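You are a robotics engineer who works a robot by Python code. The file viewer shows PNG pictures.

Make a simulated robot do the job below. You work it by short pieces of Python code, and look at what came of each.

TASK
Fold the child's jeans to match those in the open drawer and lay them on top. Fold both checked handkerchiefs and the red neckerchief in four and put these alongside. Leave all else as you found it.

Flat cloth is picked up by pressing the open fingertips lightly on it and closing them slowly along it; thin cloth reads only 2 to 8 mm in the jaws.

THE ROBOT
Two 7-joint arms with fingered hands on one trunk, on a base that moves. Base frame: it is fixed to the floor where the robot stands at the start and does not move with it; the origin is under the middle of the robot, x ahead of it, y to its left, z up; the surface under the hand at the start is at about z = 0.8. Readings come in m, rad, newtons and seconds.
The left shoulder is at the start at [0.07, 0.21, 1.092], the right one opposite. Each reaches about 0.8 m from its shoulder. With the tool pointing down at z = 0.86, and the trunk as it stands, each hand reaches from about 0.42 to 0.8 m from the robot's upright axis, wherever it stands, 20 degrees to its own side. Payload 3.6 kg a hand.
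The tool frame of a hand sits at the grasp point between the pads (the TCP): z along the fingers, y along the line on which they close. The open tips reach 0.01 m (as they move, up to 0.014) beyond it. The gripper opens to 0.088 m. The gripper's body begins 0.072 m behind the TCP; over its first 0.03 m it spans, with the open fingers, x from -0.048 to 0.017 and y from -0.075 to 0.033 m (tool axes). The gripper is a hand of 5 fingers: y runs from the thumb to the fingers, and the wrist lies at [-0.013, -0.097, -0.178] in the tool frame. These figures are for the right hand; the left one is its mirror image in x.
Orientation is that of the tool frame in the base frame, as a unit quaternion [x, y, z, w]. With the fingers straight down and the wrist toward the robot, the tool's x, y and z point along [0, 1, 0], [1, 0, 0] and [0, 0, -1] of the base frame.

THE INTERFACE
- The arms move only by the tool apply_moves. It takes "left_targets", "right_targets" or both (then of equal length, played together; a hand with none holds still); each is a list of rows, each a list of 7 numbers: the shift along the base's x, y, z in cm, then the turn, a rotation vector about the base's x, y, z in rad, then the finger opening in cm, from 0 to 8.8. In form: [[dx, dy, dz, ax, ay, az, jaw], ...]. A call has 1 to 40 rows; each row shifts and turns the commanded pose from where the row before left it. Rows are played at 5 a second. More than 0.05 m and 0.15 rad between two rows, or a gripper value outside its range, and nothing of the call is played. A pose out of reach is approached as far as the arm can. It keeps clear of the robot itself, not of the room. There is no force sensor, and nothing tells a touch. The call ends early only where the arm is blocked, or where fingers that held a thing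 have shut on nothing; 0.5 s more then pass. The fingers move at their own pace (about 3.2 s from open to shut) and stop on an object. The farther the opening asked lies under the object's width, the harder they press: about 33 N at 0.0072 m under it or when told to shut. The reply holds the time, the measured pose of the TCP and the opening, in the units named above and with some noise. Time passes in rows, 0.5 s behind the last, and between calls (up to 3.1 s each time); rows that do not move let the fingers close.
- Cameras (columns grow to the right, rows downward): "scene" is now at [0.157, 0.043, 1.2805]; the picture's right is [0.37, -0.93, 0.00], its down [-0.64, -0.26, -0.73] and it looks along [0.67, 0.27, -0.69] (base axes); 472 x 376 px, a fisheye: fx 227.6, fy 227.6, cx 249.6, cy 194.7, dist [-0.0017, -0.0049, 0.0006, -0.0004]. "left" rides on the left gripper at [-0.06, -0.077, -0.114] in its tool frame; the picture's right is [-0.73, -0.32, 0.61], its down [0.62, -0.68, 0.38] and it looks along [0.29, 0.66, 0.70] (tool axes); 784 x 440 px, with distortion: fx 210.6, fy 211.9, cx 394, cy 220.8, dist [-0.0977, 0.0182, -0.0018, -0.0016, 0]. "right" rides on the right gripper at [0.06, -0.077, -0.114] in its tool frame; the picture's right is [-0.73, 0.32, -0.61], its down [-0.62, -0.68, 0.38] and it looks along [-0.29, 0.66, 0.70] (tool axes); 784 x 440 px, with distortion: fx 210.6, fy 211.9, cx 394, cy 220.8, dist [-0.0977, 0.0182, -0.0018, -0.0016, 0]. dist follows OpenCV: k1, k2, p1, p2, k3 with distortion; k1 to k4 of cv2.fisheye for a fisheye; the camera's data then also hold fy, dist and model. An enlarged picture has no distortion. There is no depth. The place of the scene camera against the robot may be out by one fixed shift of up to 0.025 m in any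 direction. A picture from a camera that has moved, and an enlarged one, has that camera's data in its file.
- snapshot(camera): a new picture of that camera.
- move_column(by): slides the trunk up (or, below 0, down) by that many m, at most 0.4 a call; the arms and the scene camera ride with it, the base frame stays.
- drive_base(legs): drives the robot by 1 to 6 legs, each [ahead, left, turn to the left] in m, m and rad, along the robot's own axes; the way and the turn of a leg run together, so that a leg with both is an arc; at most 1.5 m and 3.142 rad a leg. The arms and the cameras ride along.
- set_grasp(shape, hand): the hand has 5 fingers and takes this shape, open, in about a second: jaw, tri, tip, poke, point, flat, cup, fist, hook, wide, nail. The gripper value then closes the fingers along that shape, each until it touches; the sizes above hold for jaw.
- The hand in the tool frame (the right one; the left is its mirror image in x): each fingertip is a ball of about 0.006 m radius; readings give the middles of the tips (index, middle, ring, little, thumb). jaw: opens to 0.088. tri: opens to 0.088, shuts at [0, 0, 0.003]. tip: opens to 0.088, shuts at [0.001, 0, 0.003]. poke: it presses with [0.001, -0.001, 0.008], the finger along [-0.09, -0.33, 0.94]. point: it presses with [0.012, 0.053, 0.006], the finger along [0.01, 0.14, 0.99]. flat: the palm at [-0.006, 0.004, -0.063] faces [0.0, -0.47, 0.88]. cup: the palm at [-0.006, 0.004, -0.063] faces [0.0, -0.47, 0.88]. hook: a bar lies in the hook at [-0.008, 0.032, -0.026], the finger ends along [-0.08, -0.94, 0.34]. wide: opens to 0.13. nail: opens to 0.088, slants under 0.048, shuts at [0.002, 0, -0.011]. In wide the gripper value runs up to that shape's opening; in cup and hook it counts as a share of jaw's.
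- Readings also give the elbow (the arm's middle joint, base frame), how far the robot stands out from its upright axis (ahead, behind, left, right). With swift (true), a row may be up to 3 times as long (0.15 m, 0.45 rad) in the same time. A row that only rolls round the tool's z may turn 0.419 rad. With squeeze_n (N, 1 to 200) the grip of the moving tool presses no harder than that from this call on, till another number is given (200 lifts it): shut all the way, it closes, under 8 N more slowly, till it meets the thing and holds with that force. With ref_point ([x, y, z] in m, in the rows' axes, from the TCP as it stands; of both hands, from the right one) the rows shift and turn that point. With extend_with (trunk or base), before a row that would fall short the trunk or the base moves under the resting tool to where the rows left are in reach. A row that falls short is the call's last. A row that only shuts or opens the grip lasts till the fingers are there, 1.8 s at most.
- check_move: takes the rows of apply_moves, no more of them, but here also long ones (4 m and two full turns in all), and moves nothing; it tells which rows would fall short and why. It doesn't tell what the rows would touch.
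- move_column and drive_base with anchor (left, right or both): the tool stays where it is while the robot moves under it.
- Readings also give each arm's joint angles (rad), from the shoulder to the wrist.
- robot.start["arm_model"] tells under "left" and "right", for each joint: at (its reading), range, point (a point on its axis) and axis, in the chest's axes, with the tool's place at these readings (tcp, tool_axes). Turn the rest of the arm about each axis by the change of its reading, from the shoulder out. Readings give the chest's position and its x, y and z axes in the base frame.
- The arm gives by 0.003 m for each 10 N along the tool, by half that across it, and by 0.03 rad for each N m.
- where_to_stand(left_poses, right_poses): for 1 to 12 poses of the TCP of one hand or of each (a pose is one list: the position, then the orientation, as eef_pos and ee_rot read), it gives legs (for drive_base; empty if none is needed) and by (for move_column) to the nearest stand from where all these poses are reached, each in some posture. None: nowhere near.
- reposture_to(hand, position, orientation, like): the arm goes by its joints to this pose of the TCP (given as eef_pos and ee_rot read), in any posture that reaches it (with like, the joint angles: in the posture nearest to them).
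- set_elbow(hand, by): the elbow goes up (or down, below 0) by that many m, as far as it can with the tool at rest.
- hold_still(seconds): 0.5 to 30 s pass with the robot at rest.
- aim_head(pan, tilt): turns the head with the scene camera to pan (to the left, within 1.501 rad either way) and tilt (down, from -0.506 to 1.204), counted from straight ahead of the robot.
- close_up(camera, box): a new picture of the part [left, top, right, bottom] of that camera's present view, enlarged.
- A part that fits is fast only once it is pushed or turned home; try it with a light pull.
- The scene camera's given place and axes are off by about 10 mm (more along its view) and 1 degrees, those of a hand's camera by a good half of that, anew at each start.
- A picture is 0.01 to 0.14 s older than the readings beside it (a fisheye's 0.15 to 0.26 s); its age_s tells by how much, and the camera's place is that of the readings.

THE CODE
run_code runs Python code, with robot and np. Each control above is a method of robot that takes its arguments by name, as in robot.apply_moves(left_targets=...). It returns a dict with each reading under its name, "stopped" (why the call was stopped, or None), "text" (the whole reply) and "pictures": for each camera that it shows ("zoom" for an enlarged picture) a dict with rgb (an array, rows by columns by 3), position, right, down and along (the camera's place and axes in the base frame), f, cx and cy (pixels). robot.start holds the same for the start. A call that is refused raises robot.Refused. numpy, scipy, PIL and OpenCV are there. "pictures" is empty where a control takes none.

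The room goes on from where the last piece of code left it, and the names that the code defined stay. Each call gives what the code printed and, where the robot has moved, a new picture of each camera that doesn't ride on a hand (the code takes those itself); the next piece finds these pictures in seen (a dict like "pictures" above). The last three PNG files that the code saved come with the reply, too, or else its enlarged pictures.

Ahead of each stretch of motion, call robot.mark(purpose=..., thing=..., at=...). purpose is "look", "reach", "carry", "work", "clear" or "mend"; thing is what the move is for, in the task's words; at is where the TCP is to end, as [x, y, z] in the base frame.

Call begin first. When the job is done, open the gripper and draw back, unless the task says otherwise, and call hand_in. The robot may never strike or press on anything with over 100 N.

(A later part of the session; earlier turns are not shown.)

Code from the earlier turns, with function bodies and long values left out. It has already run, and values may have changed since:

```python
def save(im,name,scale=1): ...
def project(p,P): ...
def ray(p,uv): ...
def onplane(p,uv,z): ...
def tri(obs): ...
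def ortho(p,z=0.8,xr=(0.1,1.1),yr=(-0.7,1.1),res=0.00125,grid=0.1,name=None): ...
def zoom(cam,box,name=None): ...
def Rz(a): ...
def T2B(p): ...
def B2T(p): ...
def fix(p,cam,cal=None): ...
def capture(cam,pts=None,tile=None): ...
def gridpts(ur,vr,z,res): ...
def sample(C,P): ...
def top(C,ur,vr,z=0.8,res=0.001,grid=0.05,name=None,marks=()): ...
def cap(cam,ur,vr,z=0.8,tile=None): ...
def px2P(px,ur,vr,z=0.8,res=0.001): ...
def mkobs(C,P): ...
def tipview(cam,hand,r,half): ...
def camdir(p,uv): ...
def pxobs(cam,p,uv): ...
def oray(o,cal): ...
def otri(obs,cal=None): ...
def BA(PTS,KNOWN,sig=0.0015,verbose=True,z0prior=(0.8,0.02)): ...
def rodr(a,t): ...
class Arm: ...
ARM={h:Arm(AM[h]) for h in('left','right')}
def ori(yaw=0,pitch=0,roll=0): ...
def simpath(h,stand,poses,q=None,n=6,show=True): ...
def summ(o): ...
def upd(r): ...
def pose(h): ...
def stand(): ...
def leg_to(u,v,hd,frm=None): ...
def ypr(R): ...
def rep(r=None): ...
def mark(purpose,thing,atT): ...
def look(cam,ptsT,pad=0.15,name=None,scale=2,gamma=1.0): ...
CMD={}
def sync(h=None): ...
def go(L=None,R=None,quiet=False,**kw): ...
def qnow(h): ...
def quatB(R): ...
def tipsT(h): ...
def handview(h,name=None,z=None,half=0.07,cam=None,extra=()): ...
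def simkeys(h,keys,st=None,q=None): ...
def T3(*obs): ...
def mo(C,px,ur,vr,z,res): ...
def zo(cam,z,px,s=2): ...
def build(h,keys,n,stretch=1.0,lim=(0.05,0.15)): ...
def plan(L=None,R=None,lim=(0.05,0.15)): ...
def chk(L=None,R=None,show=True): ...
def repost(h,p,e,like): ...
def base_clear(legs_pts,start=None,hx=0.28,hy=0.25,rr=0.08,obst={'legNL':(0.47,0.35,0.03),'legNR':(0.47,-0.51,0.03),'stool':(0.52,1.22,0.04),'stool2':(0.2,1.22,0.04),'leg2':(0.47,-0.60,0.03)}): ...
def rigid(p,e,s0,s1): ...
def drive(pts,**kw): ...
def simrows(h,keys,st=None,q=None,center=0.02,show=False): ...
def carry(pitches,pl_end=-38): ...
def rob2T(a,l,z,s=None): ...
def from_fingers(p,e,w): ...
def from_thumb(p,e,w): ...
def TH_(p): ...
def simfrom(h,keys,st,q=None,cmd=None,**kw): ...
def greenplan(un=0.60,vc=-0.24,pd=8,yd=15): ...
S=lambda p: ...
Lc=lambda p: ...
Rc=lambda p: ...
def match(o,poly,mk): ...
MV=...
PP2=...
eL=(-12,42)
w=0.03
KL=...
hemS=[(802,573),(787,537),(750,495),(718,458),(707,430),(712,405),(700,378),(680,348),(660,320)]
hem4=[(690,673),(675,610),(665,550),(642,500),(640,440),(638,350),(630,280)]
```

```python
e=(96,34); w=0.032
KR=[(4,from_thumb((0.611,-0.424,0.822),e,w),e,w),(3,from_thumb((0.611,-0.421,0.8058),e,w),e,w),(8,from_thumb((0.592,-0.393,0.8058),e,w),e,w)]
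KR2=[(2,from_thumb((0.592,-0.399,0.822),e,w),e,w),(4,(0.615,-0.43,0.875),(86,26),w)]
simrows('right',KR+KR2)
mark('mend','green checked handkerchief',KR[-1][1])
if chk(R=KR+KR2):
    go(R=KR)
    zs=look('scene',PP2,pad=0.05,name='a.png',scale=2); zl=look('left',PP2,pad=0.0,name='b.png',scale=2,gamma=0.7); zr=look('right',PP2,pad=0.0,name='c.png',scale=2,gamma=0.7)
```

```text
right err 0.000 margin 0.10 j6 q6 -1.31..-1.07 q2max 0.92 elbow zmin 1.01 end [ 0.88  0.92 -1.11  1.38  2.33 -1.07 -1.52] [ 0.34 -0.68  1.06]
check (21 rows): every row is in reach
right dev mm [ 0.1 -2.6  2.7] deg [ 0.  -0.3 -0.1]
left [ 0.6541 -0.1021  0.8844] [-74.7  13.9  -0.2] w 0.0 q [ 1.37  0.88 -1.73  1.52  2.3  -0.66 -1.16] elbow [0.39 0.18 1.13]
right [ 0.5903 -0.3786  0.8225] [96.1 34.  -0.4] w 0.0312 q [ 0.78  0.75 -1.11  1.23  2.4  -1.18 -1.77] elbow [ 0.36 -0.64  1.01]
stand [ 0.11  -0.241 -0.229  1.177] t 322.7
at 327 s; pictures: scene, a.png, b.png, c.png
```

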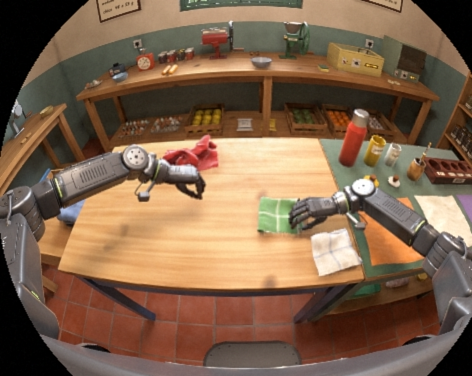

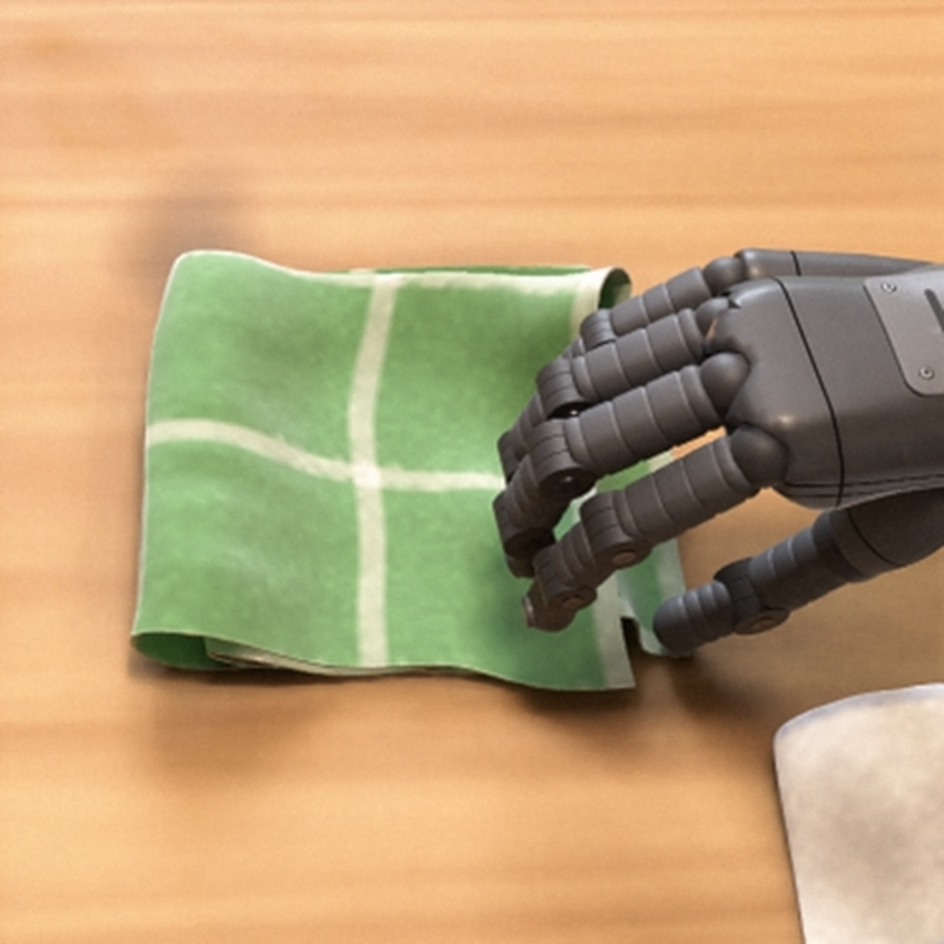

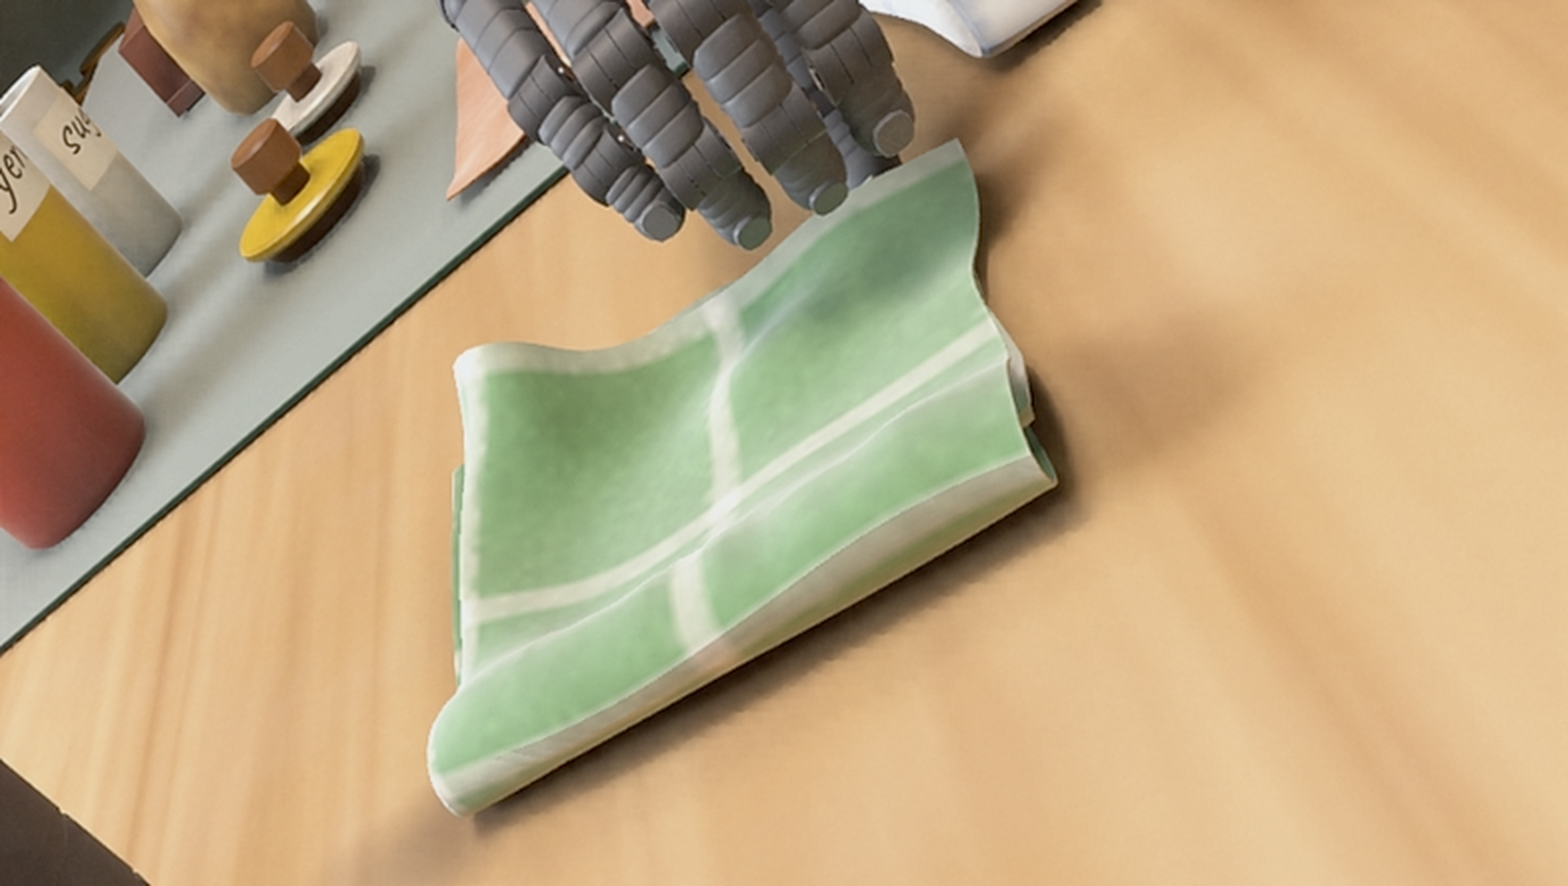

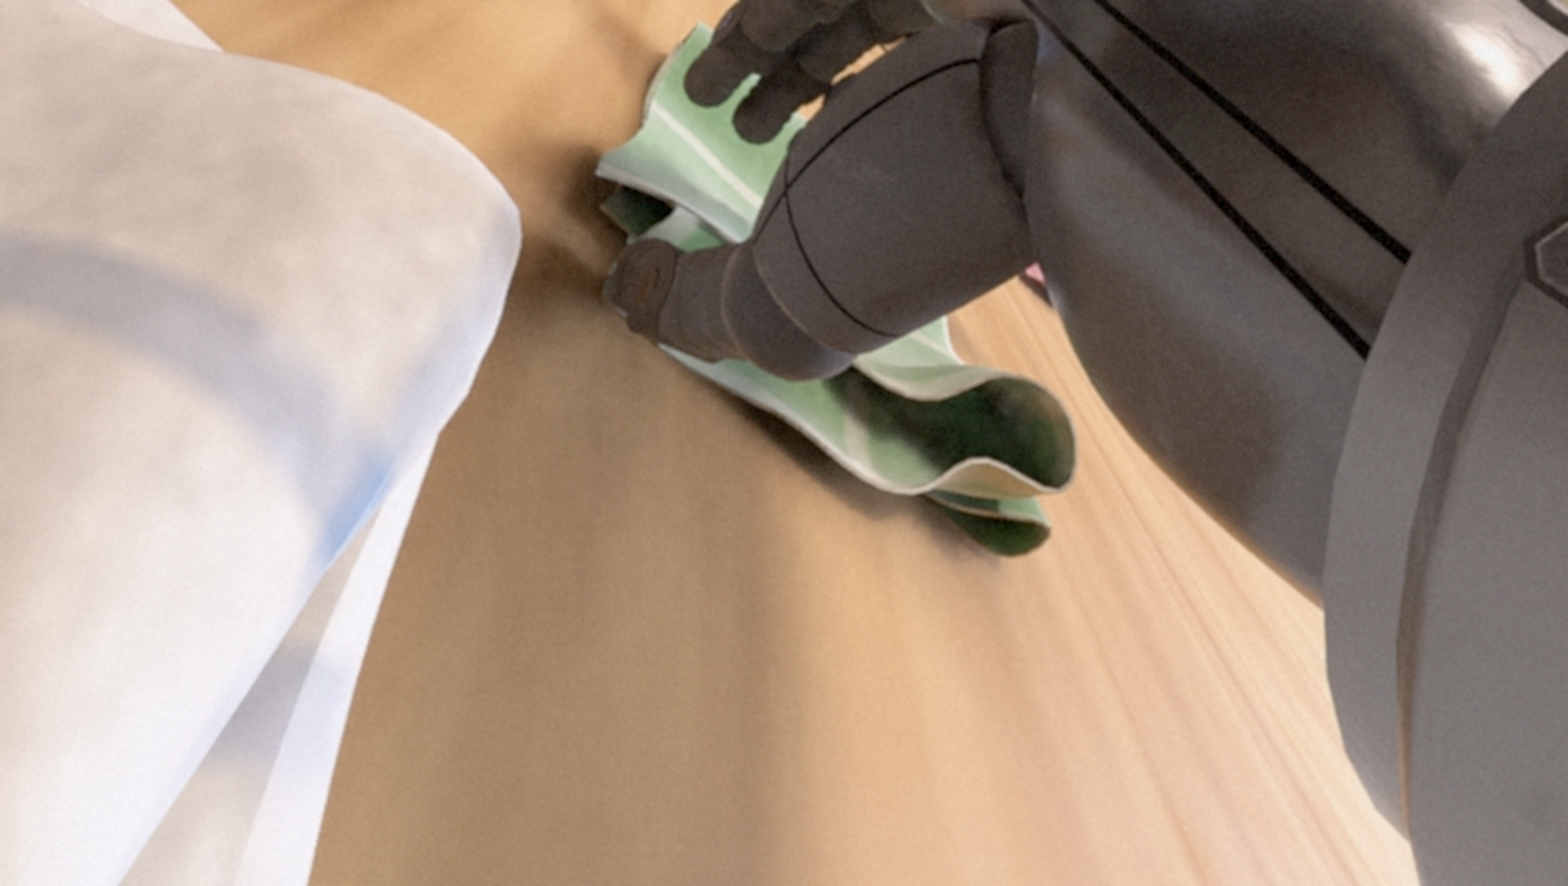

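```python
e=(96,34); w=0.032
KR2=[(2,from_thumb((0.591,-0.387,0.8065),e,w),e,w),(2,from_thumb((0.592,-0.395,0.824),e,w),e,w),(6,(0.60,-0.45,0.90),(62,10),0.04)]
KL=[(4,None,None,0.0),(6,(0.66,-0.12,0.91),(-55,2),0.04)]
mark('clear','green checked handkerchief',KR2[-1][1])
simrows('right',KR2); simrows('left',KL)
if chk(L=KL,R=KR2):
    go(L=KL,R=KR2)
    zs=look('scene',PP2,pad=0.05,name='a.png',scale=2); zl=look('left',PP2,pad=0.0,name='b.png',scale=2,gamma=0.7); zr=look('right',PP2,pad=0.0,name='c.png',scale=2,gamma=0.7)
```

```text
right err 0.000 margin 0.22 j6 q6 -1.19..-0.70 q2max 1.15 elbow zmin 1.01 end [ 1.05  1.15 -1.31  1.83  1.79 -0.7  -0.67] [ 0.31 -0.72  1.11]
left err 0.000 margin 0.51 j3 q6 -0.69..-0.49 q2max 0.86 elbow zmin 1.12 end [ 1.7   0.76 -2.06  1.68  1.74 -0.49 -0.16] [0.42 0.16 1.2 ]
check (12 rows): every row is in reach
left dev mm [-0.3 -1.4 -0.6] deg [ 0.2 -0.1  0.1]
right dev mm [-0.6 -2.3  0. ] deg [-0.  -0.1 -0. ]
left [ 0.6597 -0.1214  0.9094] [-54.9   1.9   0.2] w 0.0387 q [ 1.78  0.75 -2.17  1.71  1.76 -0.43 -0.13] elbow [0.42 0.16 1.21]
right [ 0.5994 -0.4523  0.9   ] [62.  10.  -0.1] w 0.0385 q [ 1.07  1.17 -1.34  1.86  1.79 -0.68 -0.66] elbow [ 0.31 -0.73  1.12]
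stand [ 0.11  -0.241 -0.229  1.178] t 330.4
at 330 s; pictures: scene, a.png, b.png, c.png
```

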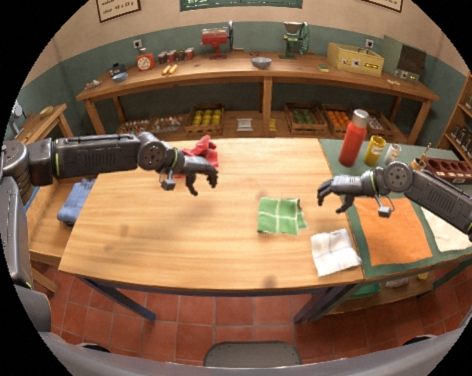

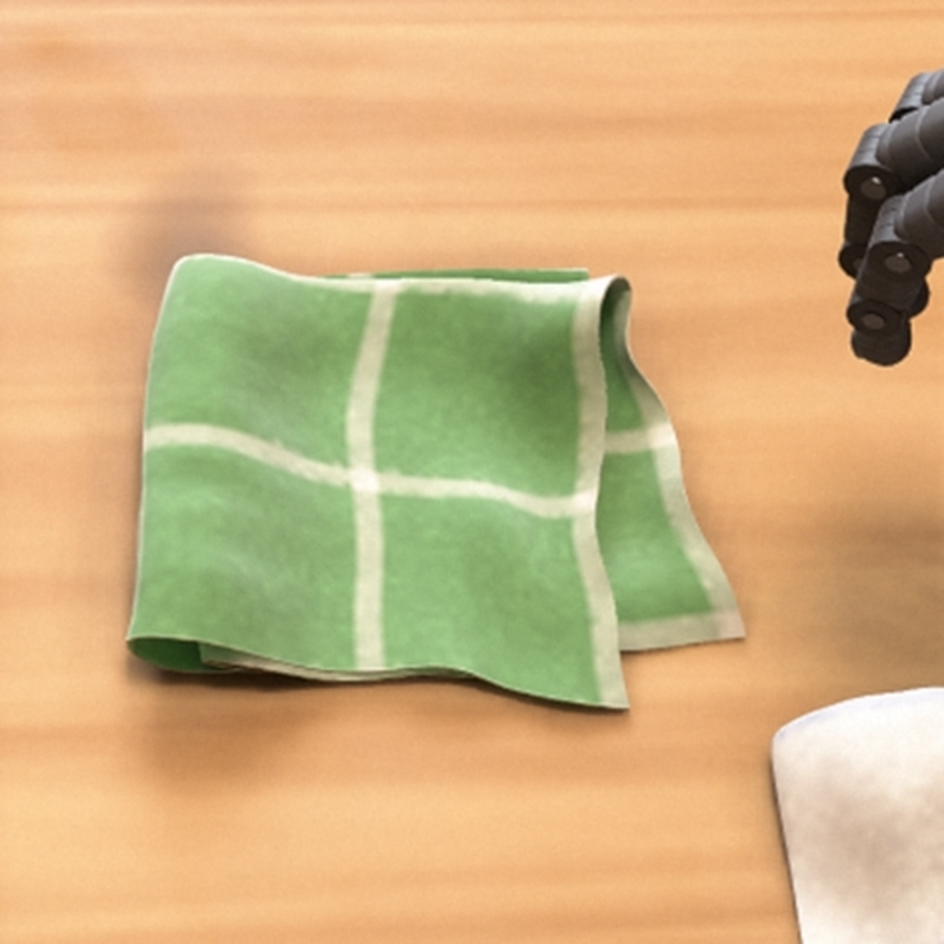

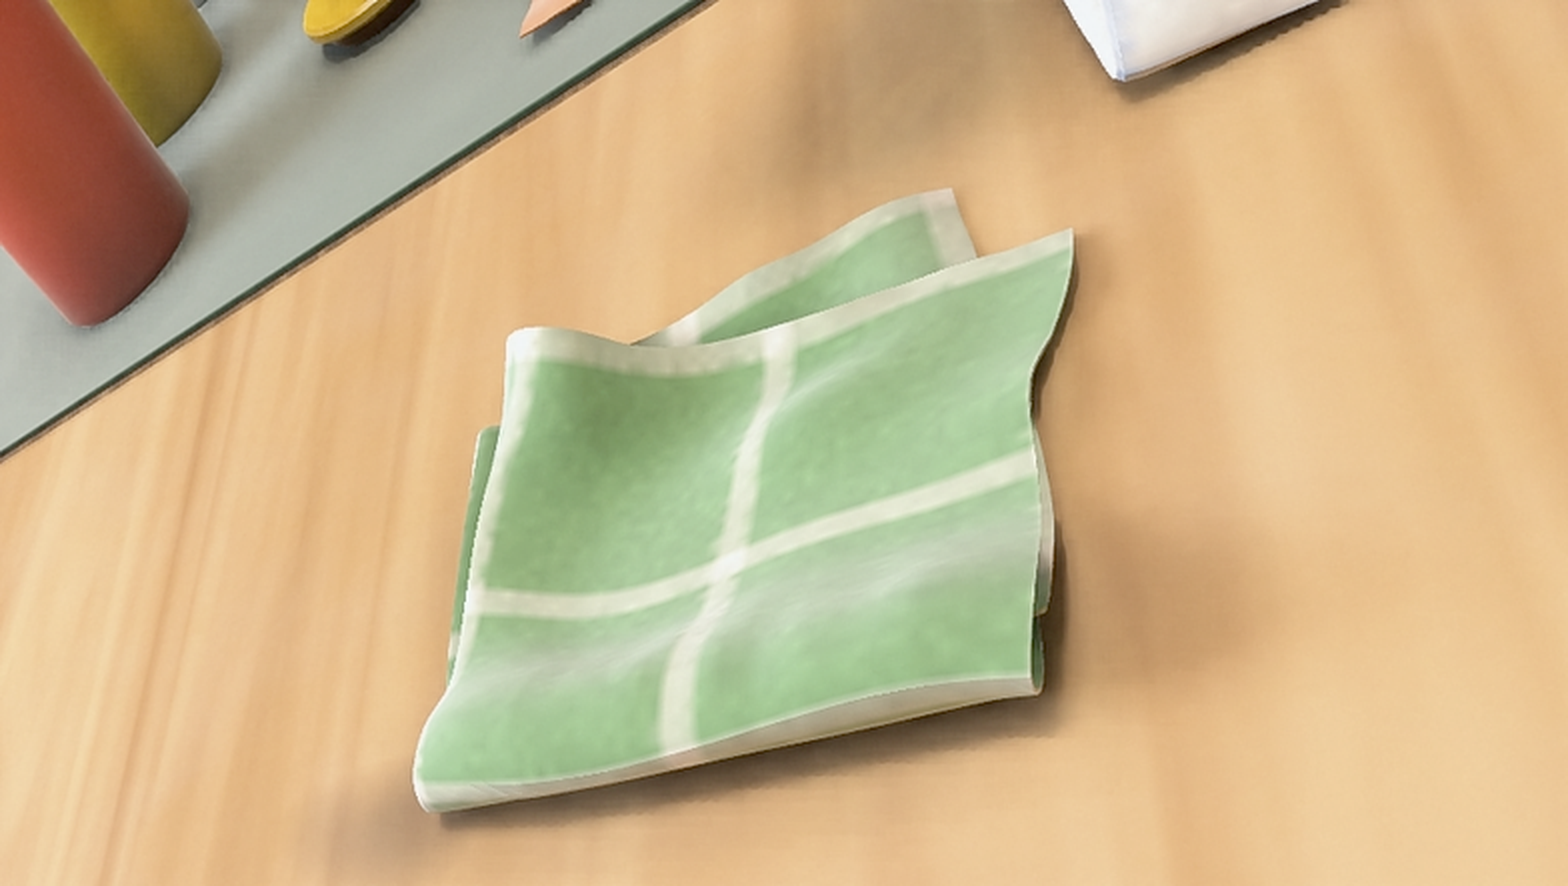

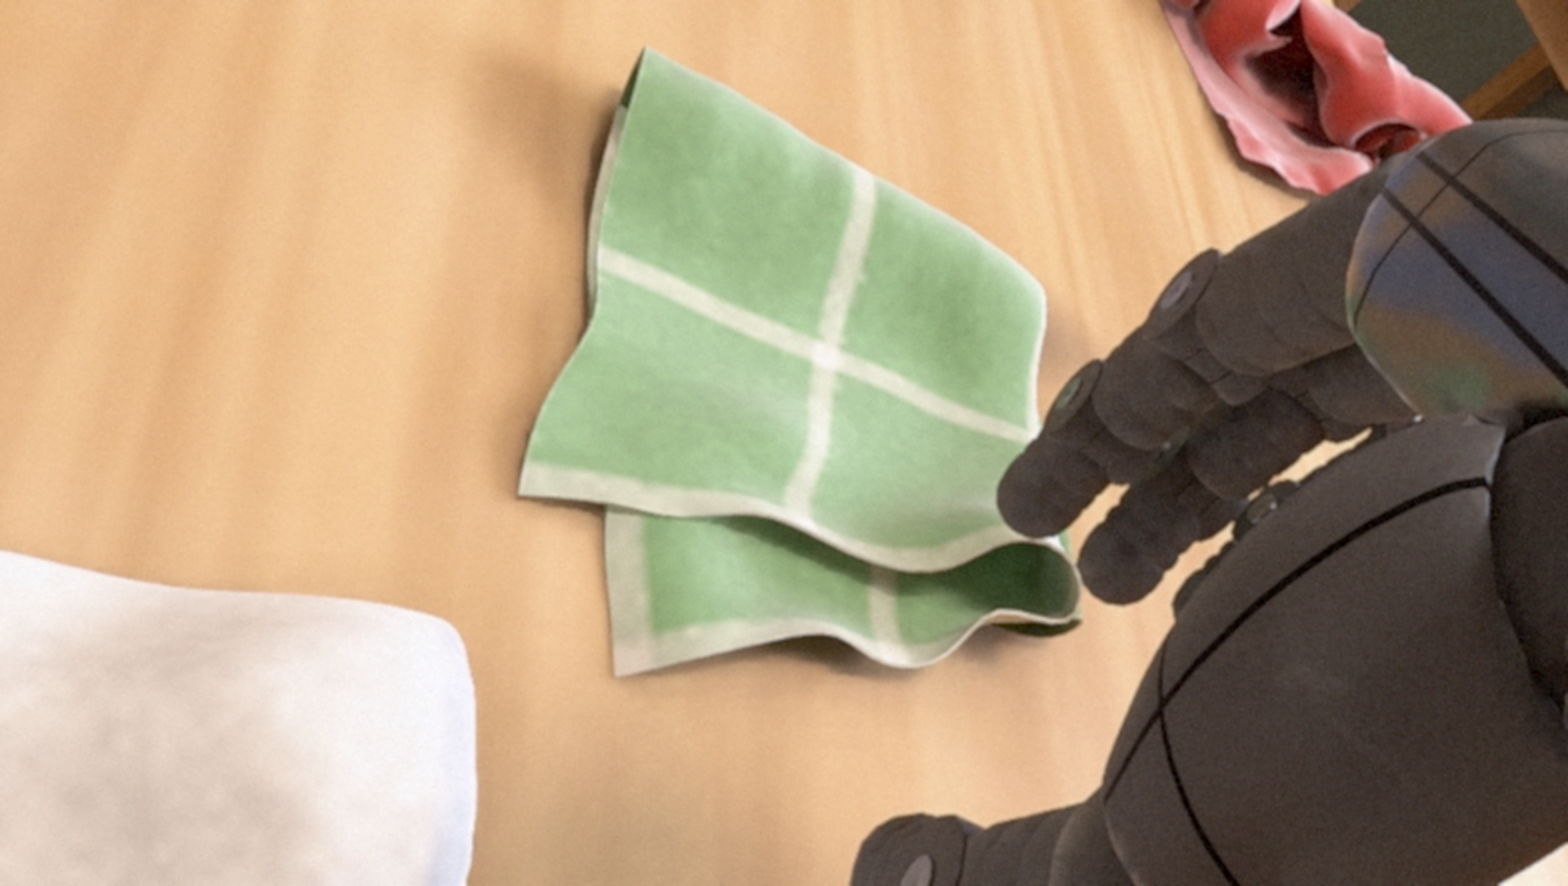

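```python
for nm,o in [('3rd corner',(S((745,637)),Rc((615,677)),Lc((952,188)))),('4th corner',(S((629,709)),Rc((518,496)),Lc((1073,228)))),('outer fold',(S((127,640)),Lc((1040,690)))),('inner fold',(S((200,655)),Lc((1045,612)))),('apex',(S((615,277)),Lc((515,330))))]:
    print(nm,*T3(*o))
print([B2T(onplane(fix(zs,'scene'),np.array((588,269))/2-0.5,z)).round(3).tolist() for z in (0.81,0.815)])
e=(96,34); w=0.032
KR=[(6,from_thumb((0.600,-0.413,0.835),(88,26),w),(88,26),w),(3,from_thumb((0.599,-0.408,0.8062),e,w),e,w),(7,from_thumb((0.594,-0.379,0.8062),e,w),e,w)]
eL=(-22,1.0); wl=0.05
KL=[(5,(0.655,-0.20,0.895),(-35,-2),wl),(8,from_thumb((0.603,-0.272,0.85),eL,wl),eL,wl),(3,None,None,wl),(4,from_thumb((0.603,-0.272,0.8075),eL,wl),eL,wl)]
simrows('right',KR); simrows('left',KL,show=True); chk(L=KL,R=KR)
```

```text
3rd corner [ 0.594 -0.413  0.8  ] [0.7 1.1 0.7]
4th corner [ 0.574 -0.381  0.801] [0.6 1.1 0.6]
outer fold [ 0.588 -0.261  0.812] [1.3 1.3]
inner fold [ 0.586 -0.279  0.809] [0.6 0.6]
apex [ 0.68  -0.39   0.835] [0.4 0.4]
[[0.704, -0.39, 0.81], [0.7, -0.389, 0.815]]
right err 0.000 margin 0.16 j6 q6 -1.25..-0.69 q2max 1.13 elbow zmin 1.01 end [ 0.78  0.7  -1.11  1.2   2.38 -1.18 -1.75] [ 0.36 -0.63  1.01]
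left err 0.000 margin 0.31 j3 q6 -0.92..-0.39 q2max 0.69 elbow zmin 1.12 end [ 1.41  0.25 -1.99  1.59  0.64 -0.89  1.45] [0.48 0.02 1.12]
[[ 1.79  0.69 -2.2   1.69  1.68 -0.41  0.03]
 [ 1.83  0.61 -2.26  1.71  1.5  -0.39  0.34]
 [ 1.83  0.55 -2.26  1.72  1.31 -0.43  0.64]
 [ 1.8   0.5  -2.21  1.72  1.19 -0.51  0.84]
 [ 1.77  0.47 -2.17  1.71  1.12 -0.58  0.96]
 [ 1.73  0.44 -2.14  1.71  1.05 -0.64  1.06]
 [ 1.7   0.41 -2.11  1.71  0.98 -0.69  1.15]
 [ 1.66  0.38 -2.08  1.7   0.92 -0.75  1.24]
 [ 1.62  0.34 -2.06  1.7   0.86 -0.8   1.32]
 [ 1.59  0.31 -2.04  1.69  0.81 -0.84  1.38]
 [ 1.56  0.29 -2.02  1.68  0.77 -0.88  1.42]
 [ 1.54  0.27 -2.01  1.68  0.75 -0.9   1.45]
 [ 1.53  0.27 -2.01  1.67  0.74 -0.91  1.46]
 [ 1.52  0.27 -2.    1.67  0.74 -0.92  1.45]
 [ 1.52  0.27 -2.    1.67  0.74 -0.92  1.45]
 [ 1.52  0.27 -1.99  1.67  0.73 -0.92  1.44]
 [ 1.5   0.27 -1.99  1.66  0.72 -0.92  1.44]
 [ 1.47  0.26 -1.99  1.64  0.69 -0.91  1.45]
 [ 1.43  0.26 -2.    1.61  0.66 -0.9   1.45]
 [ 1.41  0.25 -1.99  1.59  0.64 -0.89  1.45]]
check (20 rows): every row is in reach
at 330 s; pictures: scene
```

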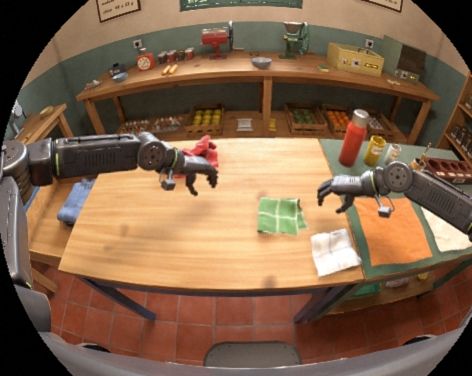

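```python
KR=[(6,from_thumb((0.600,-0.413,0.835),(88,26),w),(88,26),w),(3,from_thumb((0.5995,-0.4065,0.8062),e,w),e,w),(7,from_thumb((0.594,-0.381,0.8062),e,w),e,w)]
KL=[(5,(0.655,-0.20,0.895),(-35,-5),wl),(8,from_thumb((0.603,-0.271,0.85),eL,wl),eL,wl),(3,from_thumb((0.603,-0.271,0.835),eL,wl),eL,wl),(4,from_thumb((0.603,-0.271,0.8078),eL,wl),eL,wl)]
mark('mend','green checked handkerchief',KR[-1][1])
if chk(L=KL,R=KR):
    go(L=KL,R=KR)
    print(tipsT('left').round(4))
    zs=look('scene',PP2,pad=0.05,name='a.png',scale=2); zl=look('left',PP2,pad=0.0,name='b.png',scale=2,gamma=0.7)
```

```text
check (20 rows): every row is in reach
left dev mm [-1.2 -2.   1. ] deg [ 0.2  0.1 -0.3]
right dev mm [-0.1 -2.9  2.5] deg [ 0.1  0.  -0.1]
left [ 0.6305 -0.2846  0.8113] [-22.3   0.8   0.2] w 0.0491 q [ 1.49  0.23 -2.09  1.62  0.66 -0.85  1.55] elbow [0.48 0.01 1.14]
right [ 0.5921 -0.3669  0.8227] [95.8 34.1  0. ] w 0.032 q [ 0.8   0.73 -1.14  1.23  2.41 -1.16 -1.76] elbow [ 0.36 -0.64  1.01]
stand [ 0.11  -0.241 -0.229  1.178] t 334.9
[[ 0.6564 -0.3006  0.8081]
 [ 0.6624 -0.2875  0.8087]
 [ 0.6675 -0.2744  0.8121]
 [ 0.674  -0.2642  0.8222]
 [ 0.6008 -0.2717  0.8089]]
at 335 s; pictures: scene, a.png, b.png
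```

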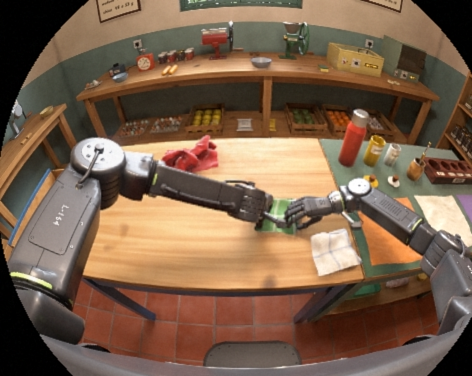

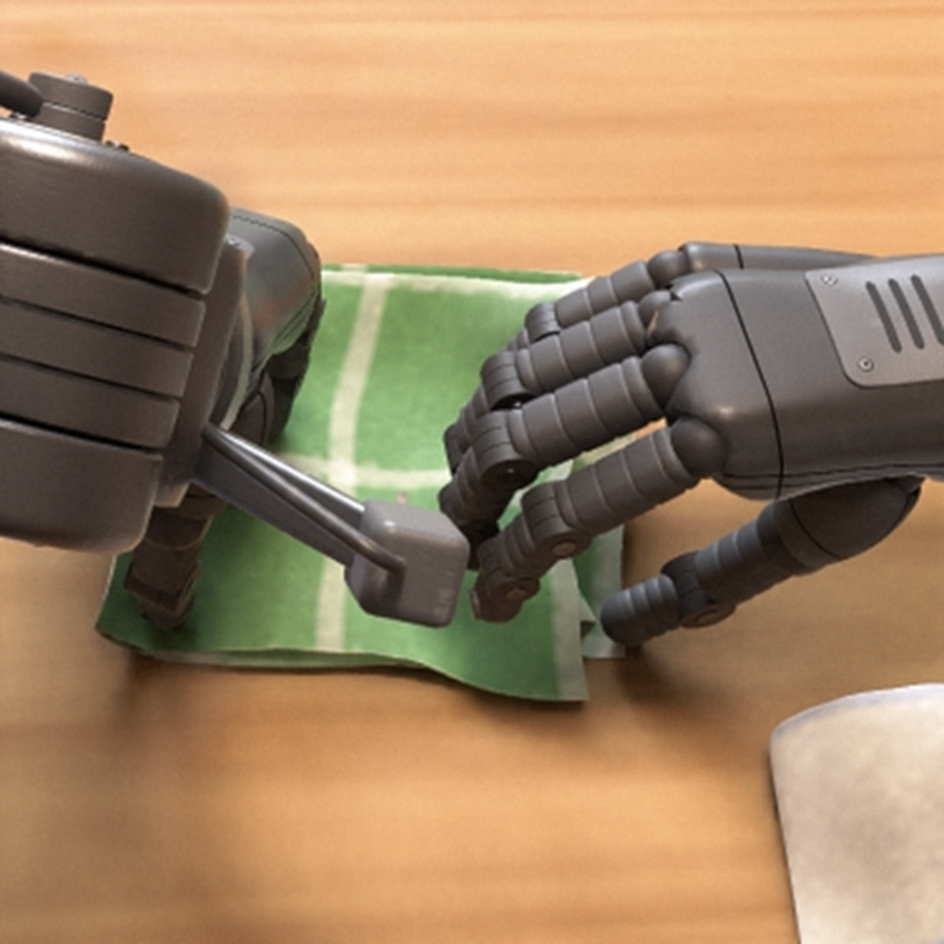

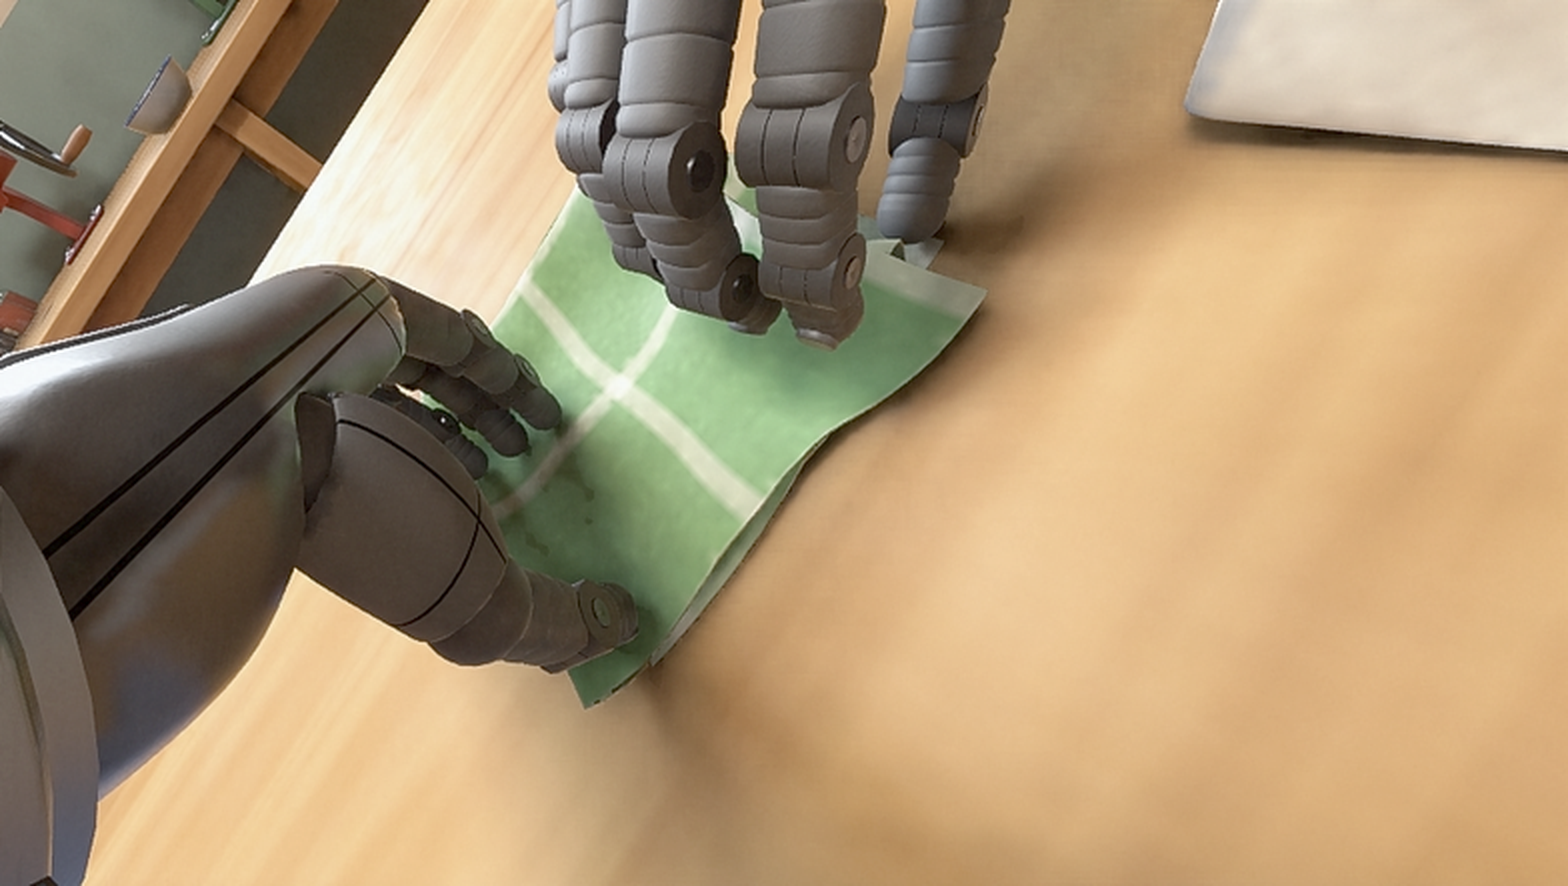

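```python
def pickplan(dv=0.20,yaw=0,pit=45):
    pl=CMD['left'][0]; 
    L=[(12,pl+[-0.205,dv,0],(-22,1),0.05),(3,pl+[-0.215,dv,0.04],(-18,8),0.05),(6,(0.375,-0.342+dv,0.83),(-yaw,pit-8),0.05),(3,(0.385,-0.342+dv,0.802),(-yaw,pit),0.05),(3,(0.408,-0.342+dv,0.805),(-yaw,pit),0.05),(5,None,None,0.0),(6,(0.45,-0.342+dv,0.96),(-yaw,25),0.0)]
    R=[(5,(0.533,-0.432,0.845),(10,1),0.04),(3,(0.533,-0.432,0.81),(10,1),0.04),(4,(0.458,-0.432,0.81),(4,1),0.04),(3,(0.45,-0.44,0.85),(4,8),0.05),(6,(0.375,-0.49,0.83),(yaw,pit-8),0.05),(3,(0.385,-0.49,0.802),(yaw,pit),0.05),(3,(0.408,-0.49,0.805),(yaw,pit),0.05),(5,None,None,0.0),(6,(0.45,-0.49,0.96),(yaw,25),0.0)]
    return L,R
KR0=[(2,from_thumb((0.595,-0.39,0.826),e,w),e,w),(7,(0.57,-0.46,0.875),(45,2),0.04)]
qr=simrows('right',KR0)
def anchored(h,q,p,R,st0,st1,n=10):
    A=ARM[h]
    for t in np.linspace(0,1,n+1)[1:]:
        st=np.array(st0)+(np.array(st1)-st0)*t; Rb=Rz(np.radians(st[2])); c=np.array([st[0],st[1],st[3]])
        q,err,mg,_=A.ik(Rb.T@(np.array(p)-c),Rb.T@R,q,center=0.02)
    print(h,'anchored err %.3f'%err,q.round(2)); return q
for st,dv,yaw in [((-0.09,-0.29,0,1.178),0.2,0),((-0.12,-0.29,0,1.178),0.2,0),((-0.09,-0.27,0,1.178),0.25,10),((-0.12,-0.27,0,1.178),0.25,0)]:
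    print(st,dv,yaw); L_,R_=pickplan(dv,yaw)
    ql=anchored('left',qnow('left'),CMD['left'][0],CMD['left'][1],np.array(stand()),st); q2=anchored('right',qr,(0.57,-0.46,0.875),ori(45,2),np.array(stand()),st)
    simfrom('left',L_,st,q=ql,cmd=CMD['left']); simfrom('right',R_,st,q=q2,cmd=[np.array((0.57,-0.46,0.875)),ori(45,2),0.04])
```

```text
right err 0.000 margin 0.23 j6 q6 -1.18..-0.54 q2max 1.22 elbow zmin 1.02 end [ 1.09  1.22 -1.45  2.03  1.23 -0.68  0.07] [ 0.29 -0.73  1.12]
(-0.09, -0.29, 0, 1.178) 0.2 0
left anchored err 0.030 [ 1.25 -0.09 -1.8   0.33  1.61 -0.56  0.1 ]
right anchored err 0.000 [ 1.23  0.58 -1.36  1.06  1.59 -0.81 -0.45]
left err 0.003 margin 0.07 j6 q6 -1.35..-0.50 q2max 1.09 elbow zmin 0.98 end [ 0.94  0.86 -1.2   2.18  0.15 -1.32  1.29] [0.16 0.13 1.06]
right err 0.000 margin 0.22 j6 q6 -1.20..-0.73 q2max 1.04 elbow zmin 1.00 end [ 0.96  1.03 -1.22  2.19  0.2  -1.18  1.31] [ 0.13 -0.75  1.08]
(-0.12, -0.29, 0, 1.178) 0.2 0
left anchored err 0.074 [ 1.22 -0.07 -1.77  0.33  1.61 -0.57  0.07]
right anchored err 0.000 [ 1.25  0.44 -1.32  0.79  1.67 -0.85 -0.62]
left err 0.054 margin 0.15 j6 q6 -1.27..-0.49 q2max 1.04 elbow zmin 0.98 end [ 1.02  0.83 -1.25  2.06  0.18 -1.25  1.3 ] [0.15 0.13 1.07]
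right err 0.000 margin 0.27 j6 q6 -1.15..-0.72 q2max 1.00 elbow zmin 1.00 end [ 1.06  0.99 -1.3   2.08  0.23 -1.12  1.31] [ 0.12 -0.74  1.09]
(-0.09, -0.27, 0, 1.178) 0.25 10
left anchored err 0.034 [ 1.23 -0.2  -1.85  0.15  1.78 -0.57 -0.04]
right anchored err 0.000 [ 1.22  0.61 -1.35  1.04  1.63 -0.82 -0.51]
left err 0.253 margin 0.00 j4 q6 -1.25..-0.58 q2max 0.32 elbow zmin 0.92 end [ 1.42  0.14 -2.22  0.03  2.86 -0.83 -0.71] [ 0.28 -0.04  1.12]
right err 0.000 margin 0.35 j4 q6 -1.05..-0.72 q2max 1.19 elbow zmin 1.02 end [ 1.11  1.18 -1.39  2.16  0.28 -0.85  1.26] [ 0.11 -0.75  1.12]
(-0.12, -0.27, 0, 1.178) 0.25 0
left anchored err 0.081 [ 1.19 -0.22 -1.73  0.07  1.74 -0.59 -0.14]
right anchored err 0.000 [ 1.25  0.47 -1.31  0.77  1.7  -0.87 -0.68]
left err 0.242 margin 0.00 j4 q6 -1.14..0.73 q2max 0.27 elbow zmin 0.93 end [ 1.42 -0.08  0.14  0.03  2.86  0.73 -3.  ] [ 0.25 -0.08  1.16]
right err 0.000 margin 0.31 j6 q6 -1.10..-0.71 q2max 1.05 elbow zmin 1.01 end [ 1.07  1.05 -1.31  2.08  0.25 -1.06  1.31] [ 0.11 -0.73  1.1 ]
at 335 s; pictures: none, as the robot has not moved
```

```python
pl=CMD['left'][0].copy()
KR=[(2,from_thumb((0.595,-0.39,0.826),e,w),e,w),(5,(0.65,-0.42,0.875),(52,4),0.04),(7,(0.733,-0.392,0.872),(10,1),0.04)]
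KL=[(3,None,None,wl),(2,pl+[0,0.02,0],None,wl),(8,pl+[0,0.24,0],None,wl),(1,pl+[0,0.25,0],None,wl)]
simrows('right',KR); simrows('left',KL)
mark('carry','green checked handkerchief',pl+[-0.2,0.21,0])
if chk(L=KL,R=KR):
    go(L=KL,R=KR)
    PG2=[(0.56,-0.17,0.8),(0.56,0.02,0.8),(0.72,-0.17,0.8),(0.72,0.02,0.83)]
    zl=look('left',PG2,pad=0.0,name='b.png',scale=2,gamma=0.8); zs=look('scene',PG2,pad=0.05,name='a.png',scale=2)
```

```text
right err 0.000 margin 0.23 j6 q6 -1.18..-0.67 q2max 0.97 elbow zmin 1.01 end [ 1.23  0.65 -1.47  1.49  0.82 -0.95  0.85] [ 0.42 -0.62  1.09]
left err 0.000 margin 0.40 j3 q6 -0.85..-0.52 q2max 0.92 elbow zmin 1.13 end [ 1.53  0.92 -2.16  1.81  0.63 -0.52  1.15] [0.38 0.2  1.15]
check (24 rows): every row is in reach
left dev mm [-0.6 -2.2  1. ] deg [ 0.1  0.1 -0.3]
right dev mm [-0.3 -2.1 -0.7] deg [ 0.1 -0.  -0.2]
left [ 0.6311 -0.0348  0.8113] [-22.3   0.9   0.1] w 0.0273 q [ 1.57  0.92 -2.2   1.83  0.61 -0.52  1.19] elbow [0.39 0.2  1.16]
right [ 0.7327 -0.3941  0.8713] [9.8 1.  0.1] w 0.0393 q [ 1.22  0.66 -1.46  1.52  0.81 -0.96  0.86] elbow [ 0.42 -0.62  1.09]
stand [ 0.11  -0.241 -0.229  1.178] t 340.6
at 341 s; pictures: scene, b.png, a.png
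```

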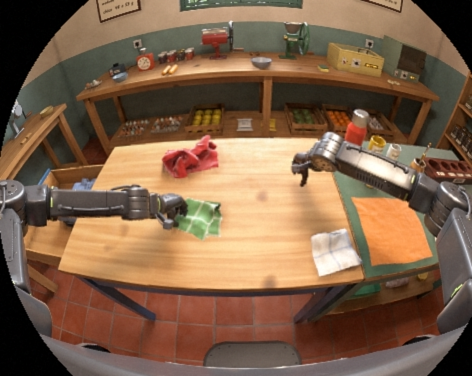

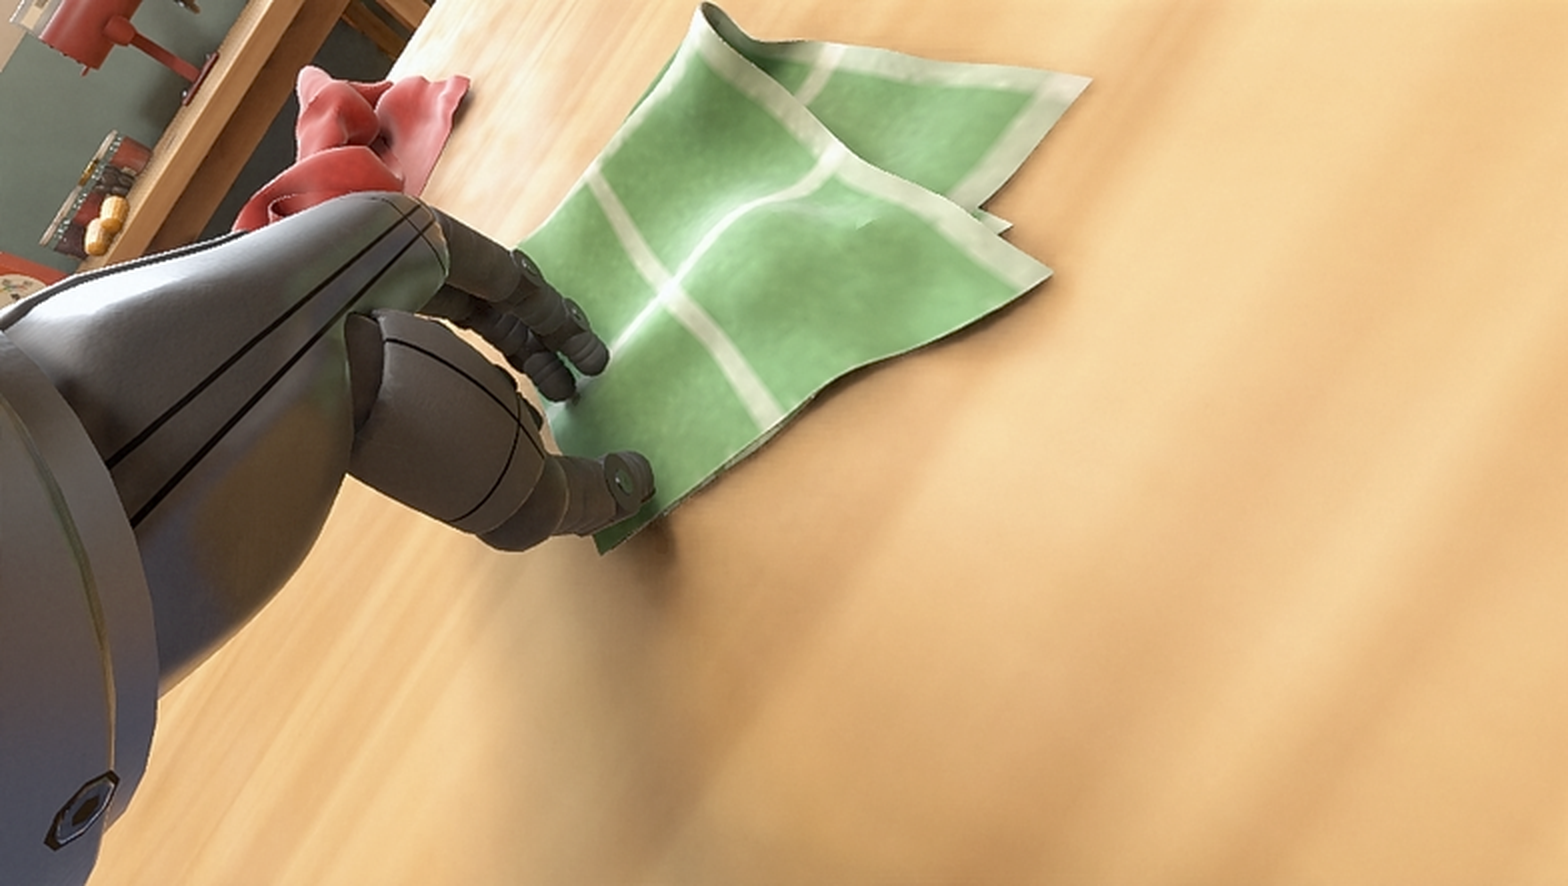

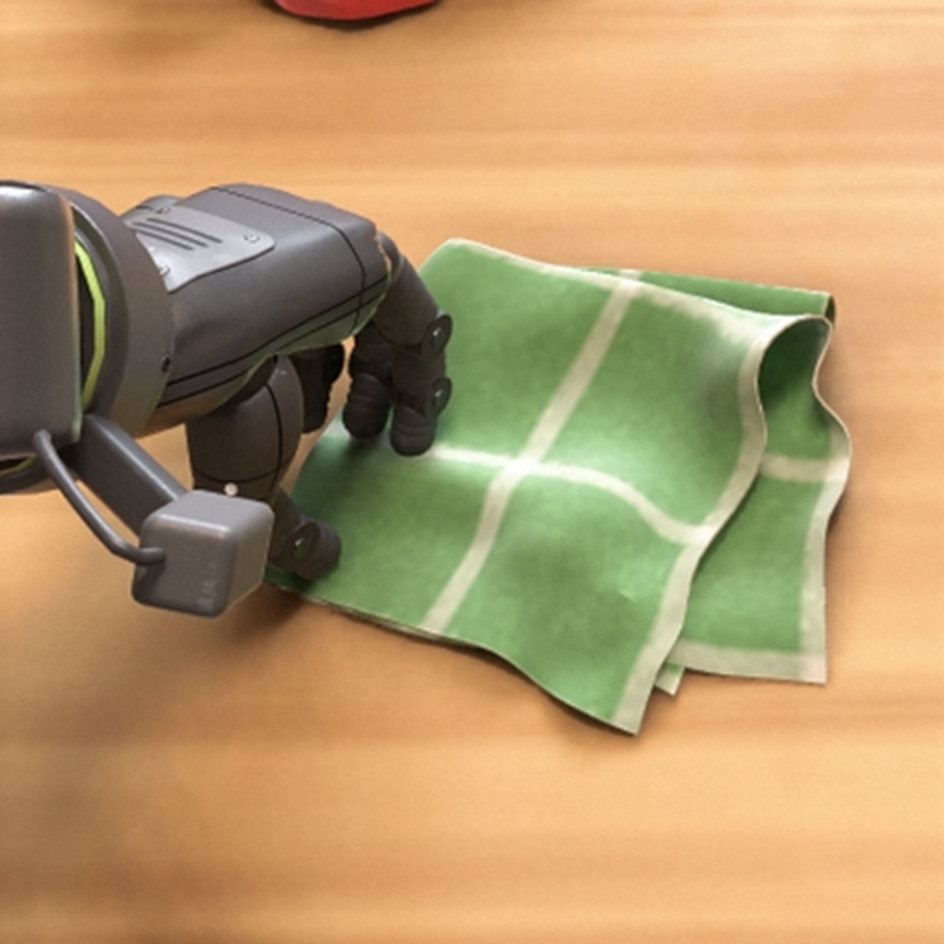

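```python
zr=look('right',PG2,pad=0.0,name='c.png',scale=2,gamma=0.8)
for nm,o in [('3rd corner',(S((826,683)),Lc((1092,78)))),('4th corner',(S((637,735)),Lc((1054,272)))),('2nd corner',(S((675,694)),Lc((1013,228)))),('apex',(S((790,318)),Lc((700,8)))),('4th hem stripe',(S((708,540)),Lc((845,150)))),('3rd hem stripe',(S((848,470)),Lc((835,44)))),('4th edge stripe',(S((432,631)),Lc((775,425))))]:
    print(nm,*T3(*o))
for px in [(603,554),(665,515)]: print(B2T(onplane(fix(zl,'left'),np.array(px)/2-0.5,0.804)).round(3))
print(B2T(onplane(fix(zs,'scene'),np.array((830,292))/2-0.5,0.812)).round(3),B2T(onplane(fix(zs,'scene'),np.array((452,240))/2-0.5,0.82)).round(3))
print(tipsT('left').round(3))
z6=look('left',[(0.565,-0.15,0.8),(0.58,0.0,0.8),(0.61,-0.08,0.82)],pad=0.0,name='b.png',scale=2,gamma=0.8)
```

```text
3rd corner [ 0.576 -0.16   0.799] [0. 0.]
4th corner [ 0.562 -0.115  0.8  ] [0. 0.]
2nd corner [ 0.573 -0.123  0.799] [0.5 0.5]
apex [ 0.662 -0.149  0.835] [0.8 0.8]
4th hem stripe [ 0.612 -0.128  0.808] [0.3 0.3]
3rd hem stripe [ 0.636 -0.162  0.805] [0.4 0.4]
4th edge stripe [ 0.591 -0.06   0.802] [0.2 0.2]
[ 0.609 -0.008  0.804]
[ 0.6   -0.027  0.804]
[ 0.69  -0.155  0.812] [ 0.705 -0.05   0.82 ]
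[[ 0.647 -0.047  0.809]
 [ 0.652 -0.034  0.808]
 [ 0.652 -0.018  0.811]
 [ 0.659 -0.007  0.822]
 [ 0.612 -0.028  0.809]]
at 341 s; pictures: c.png, b.png
```

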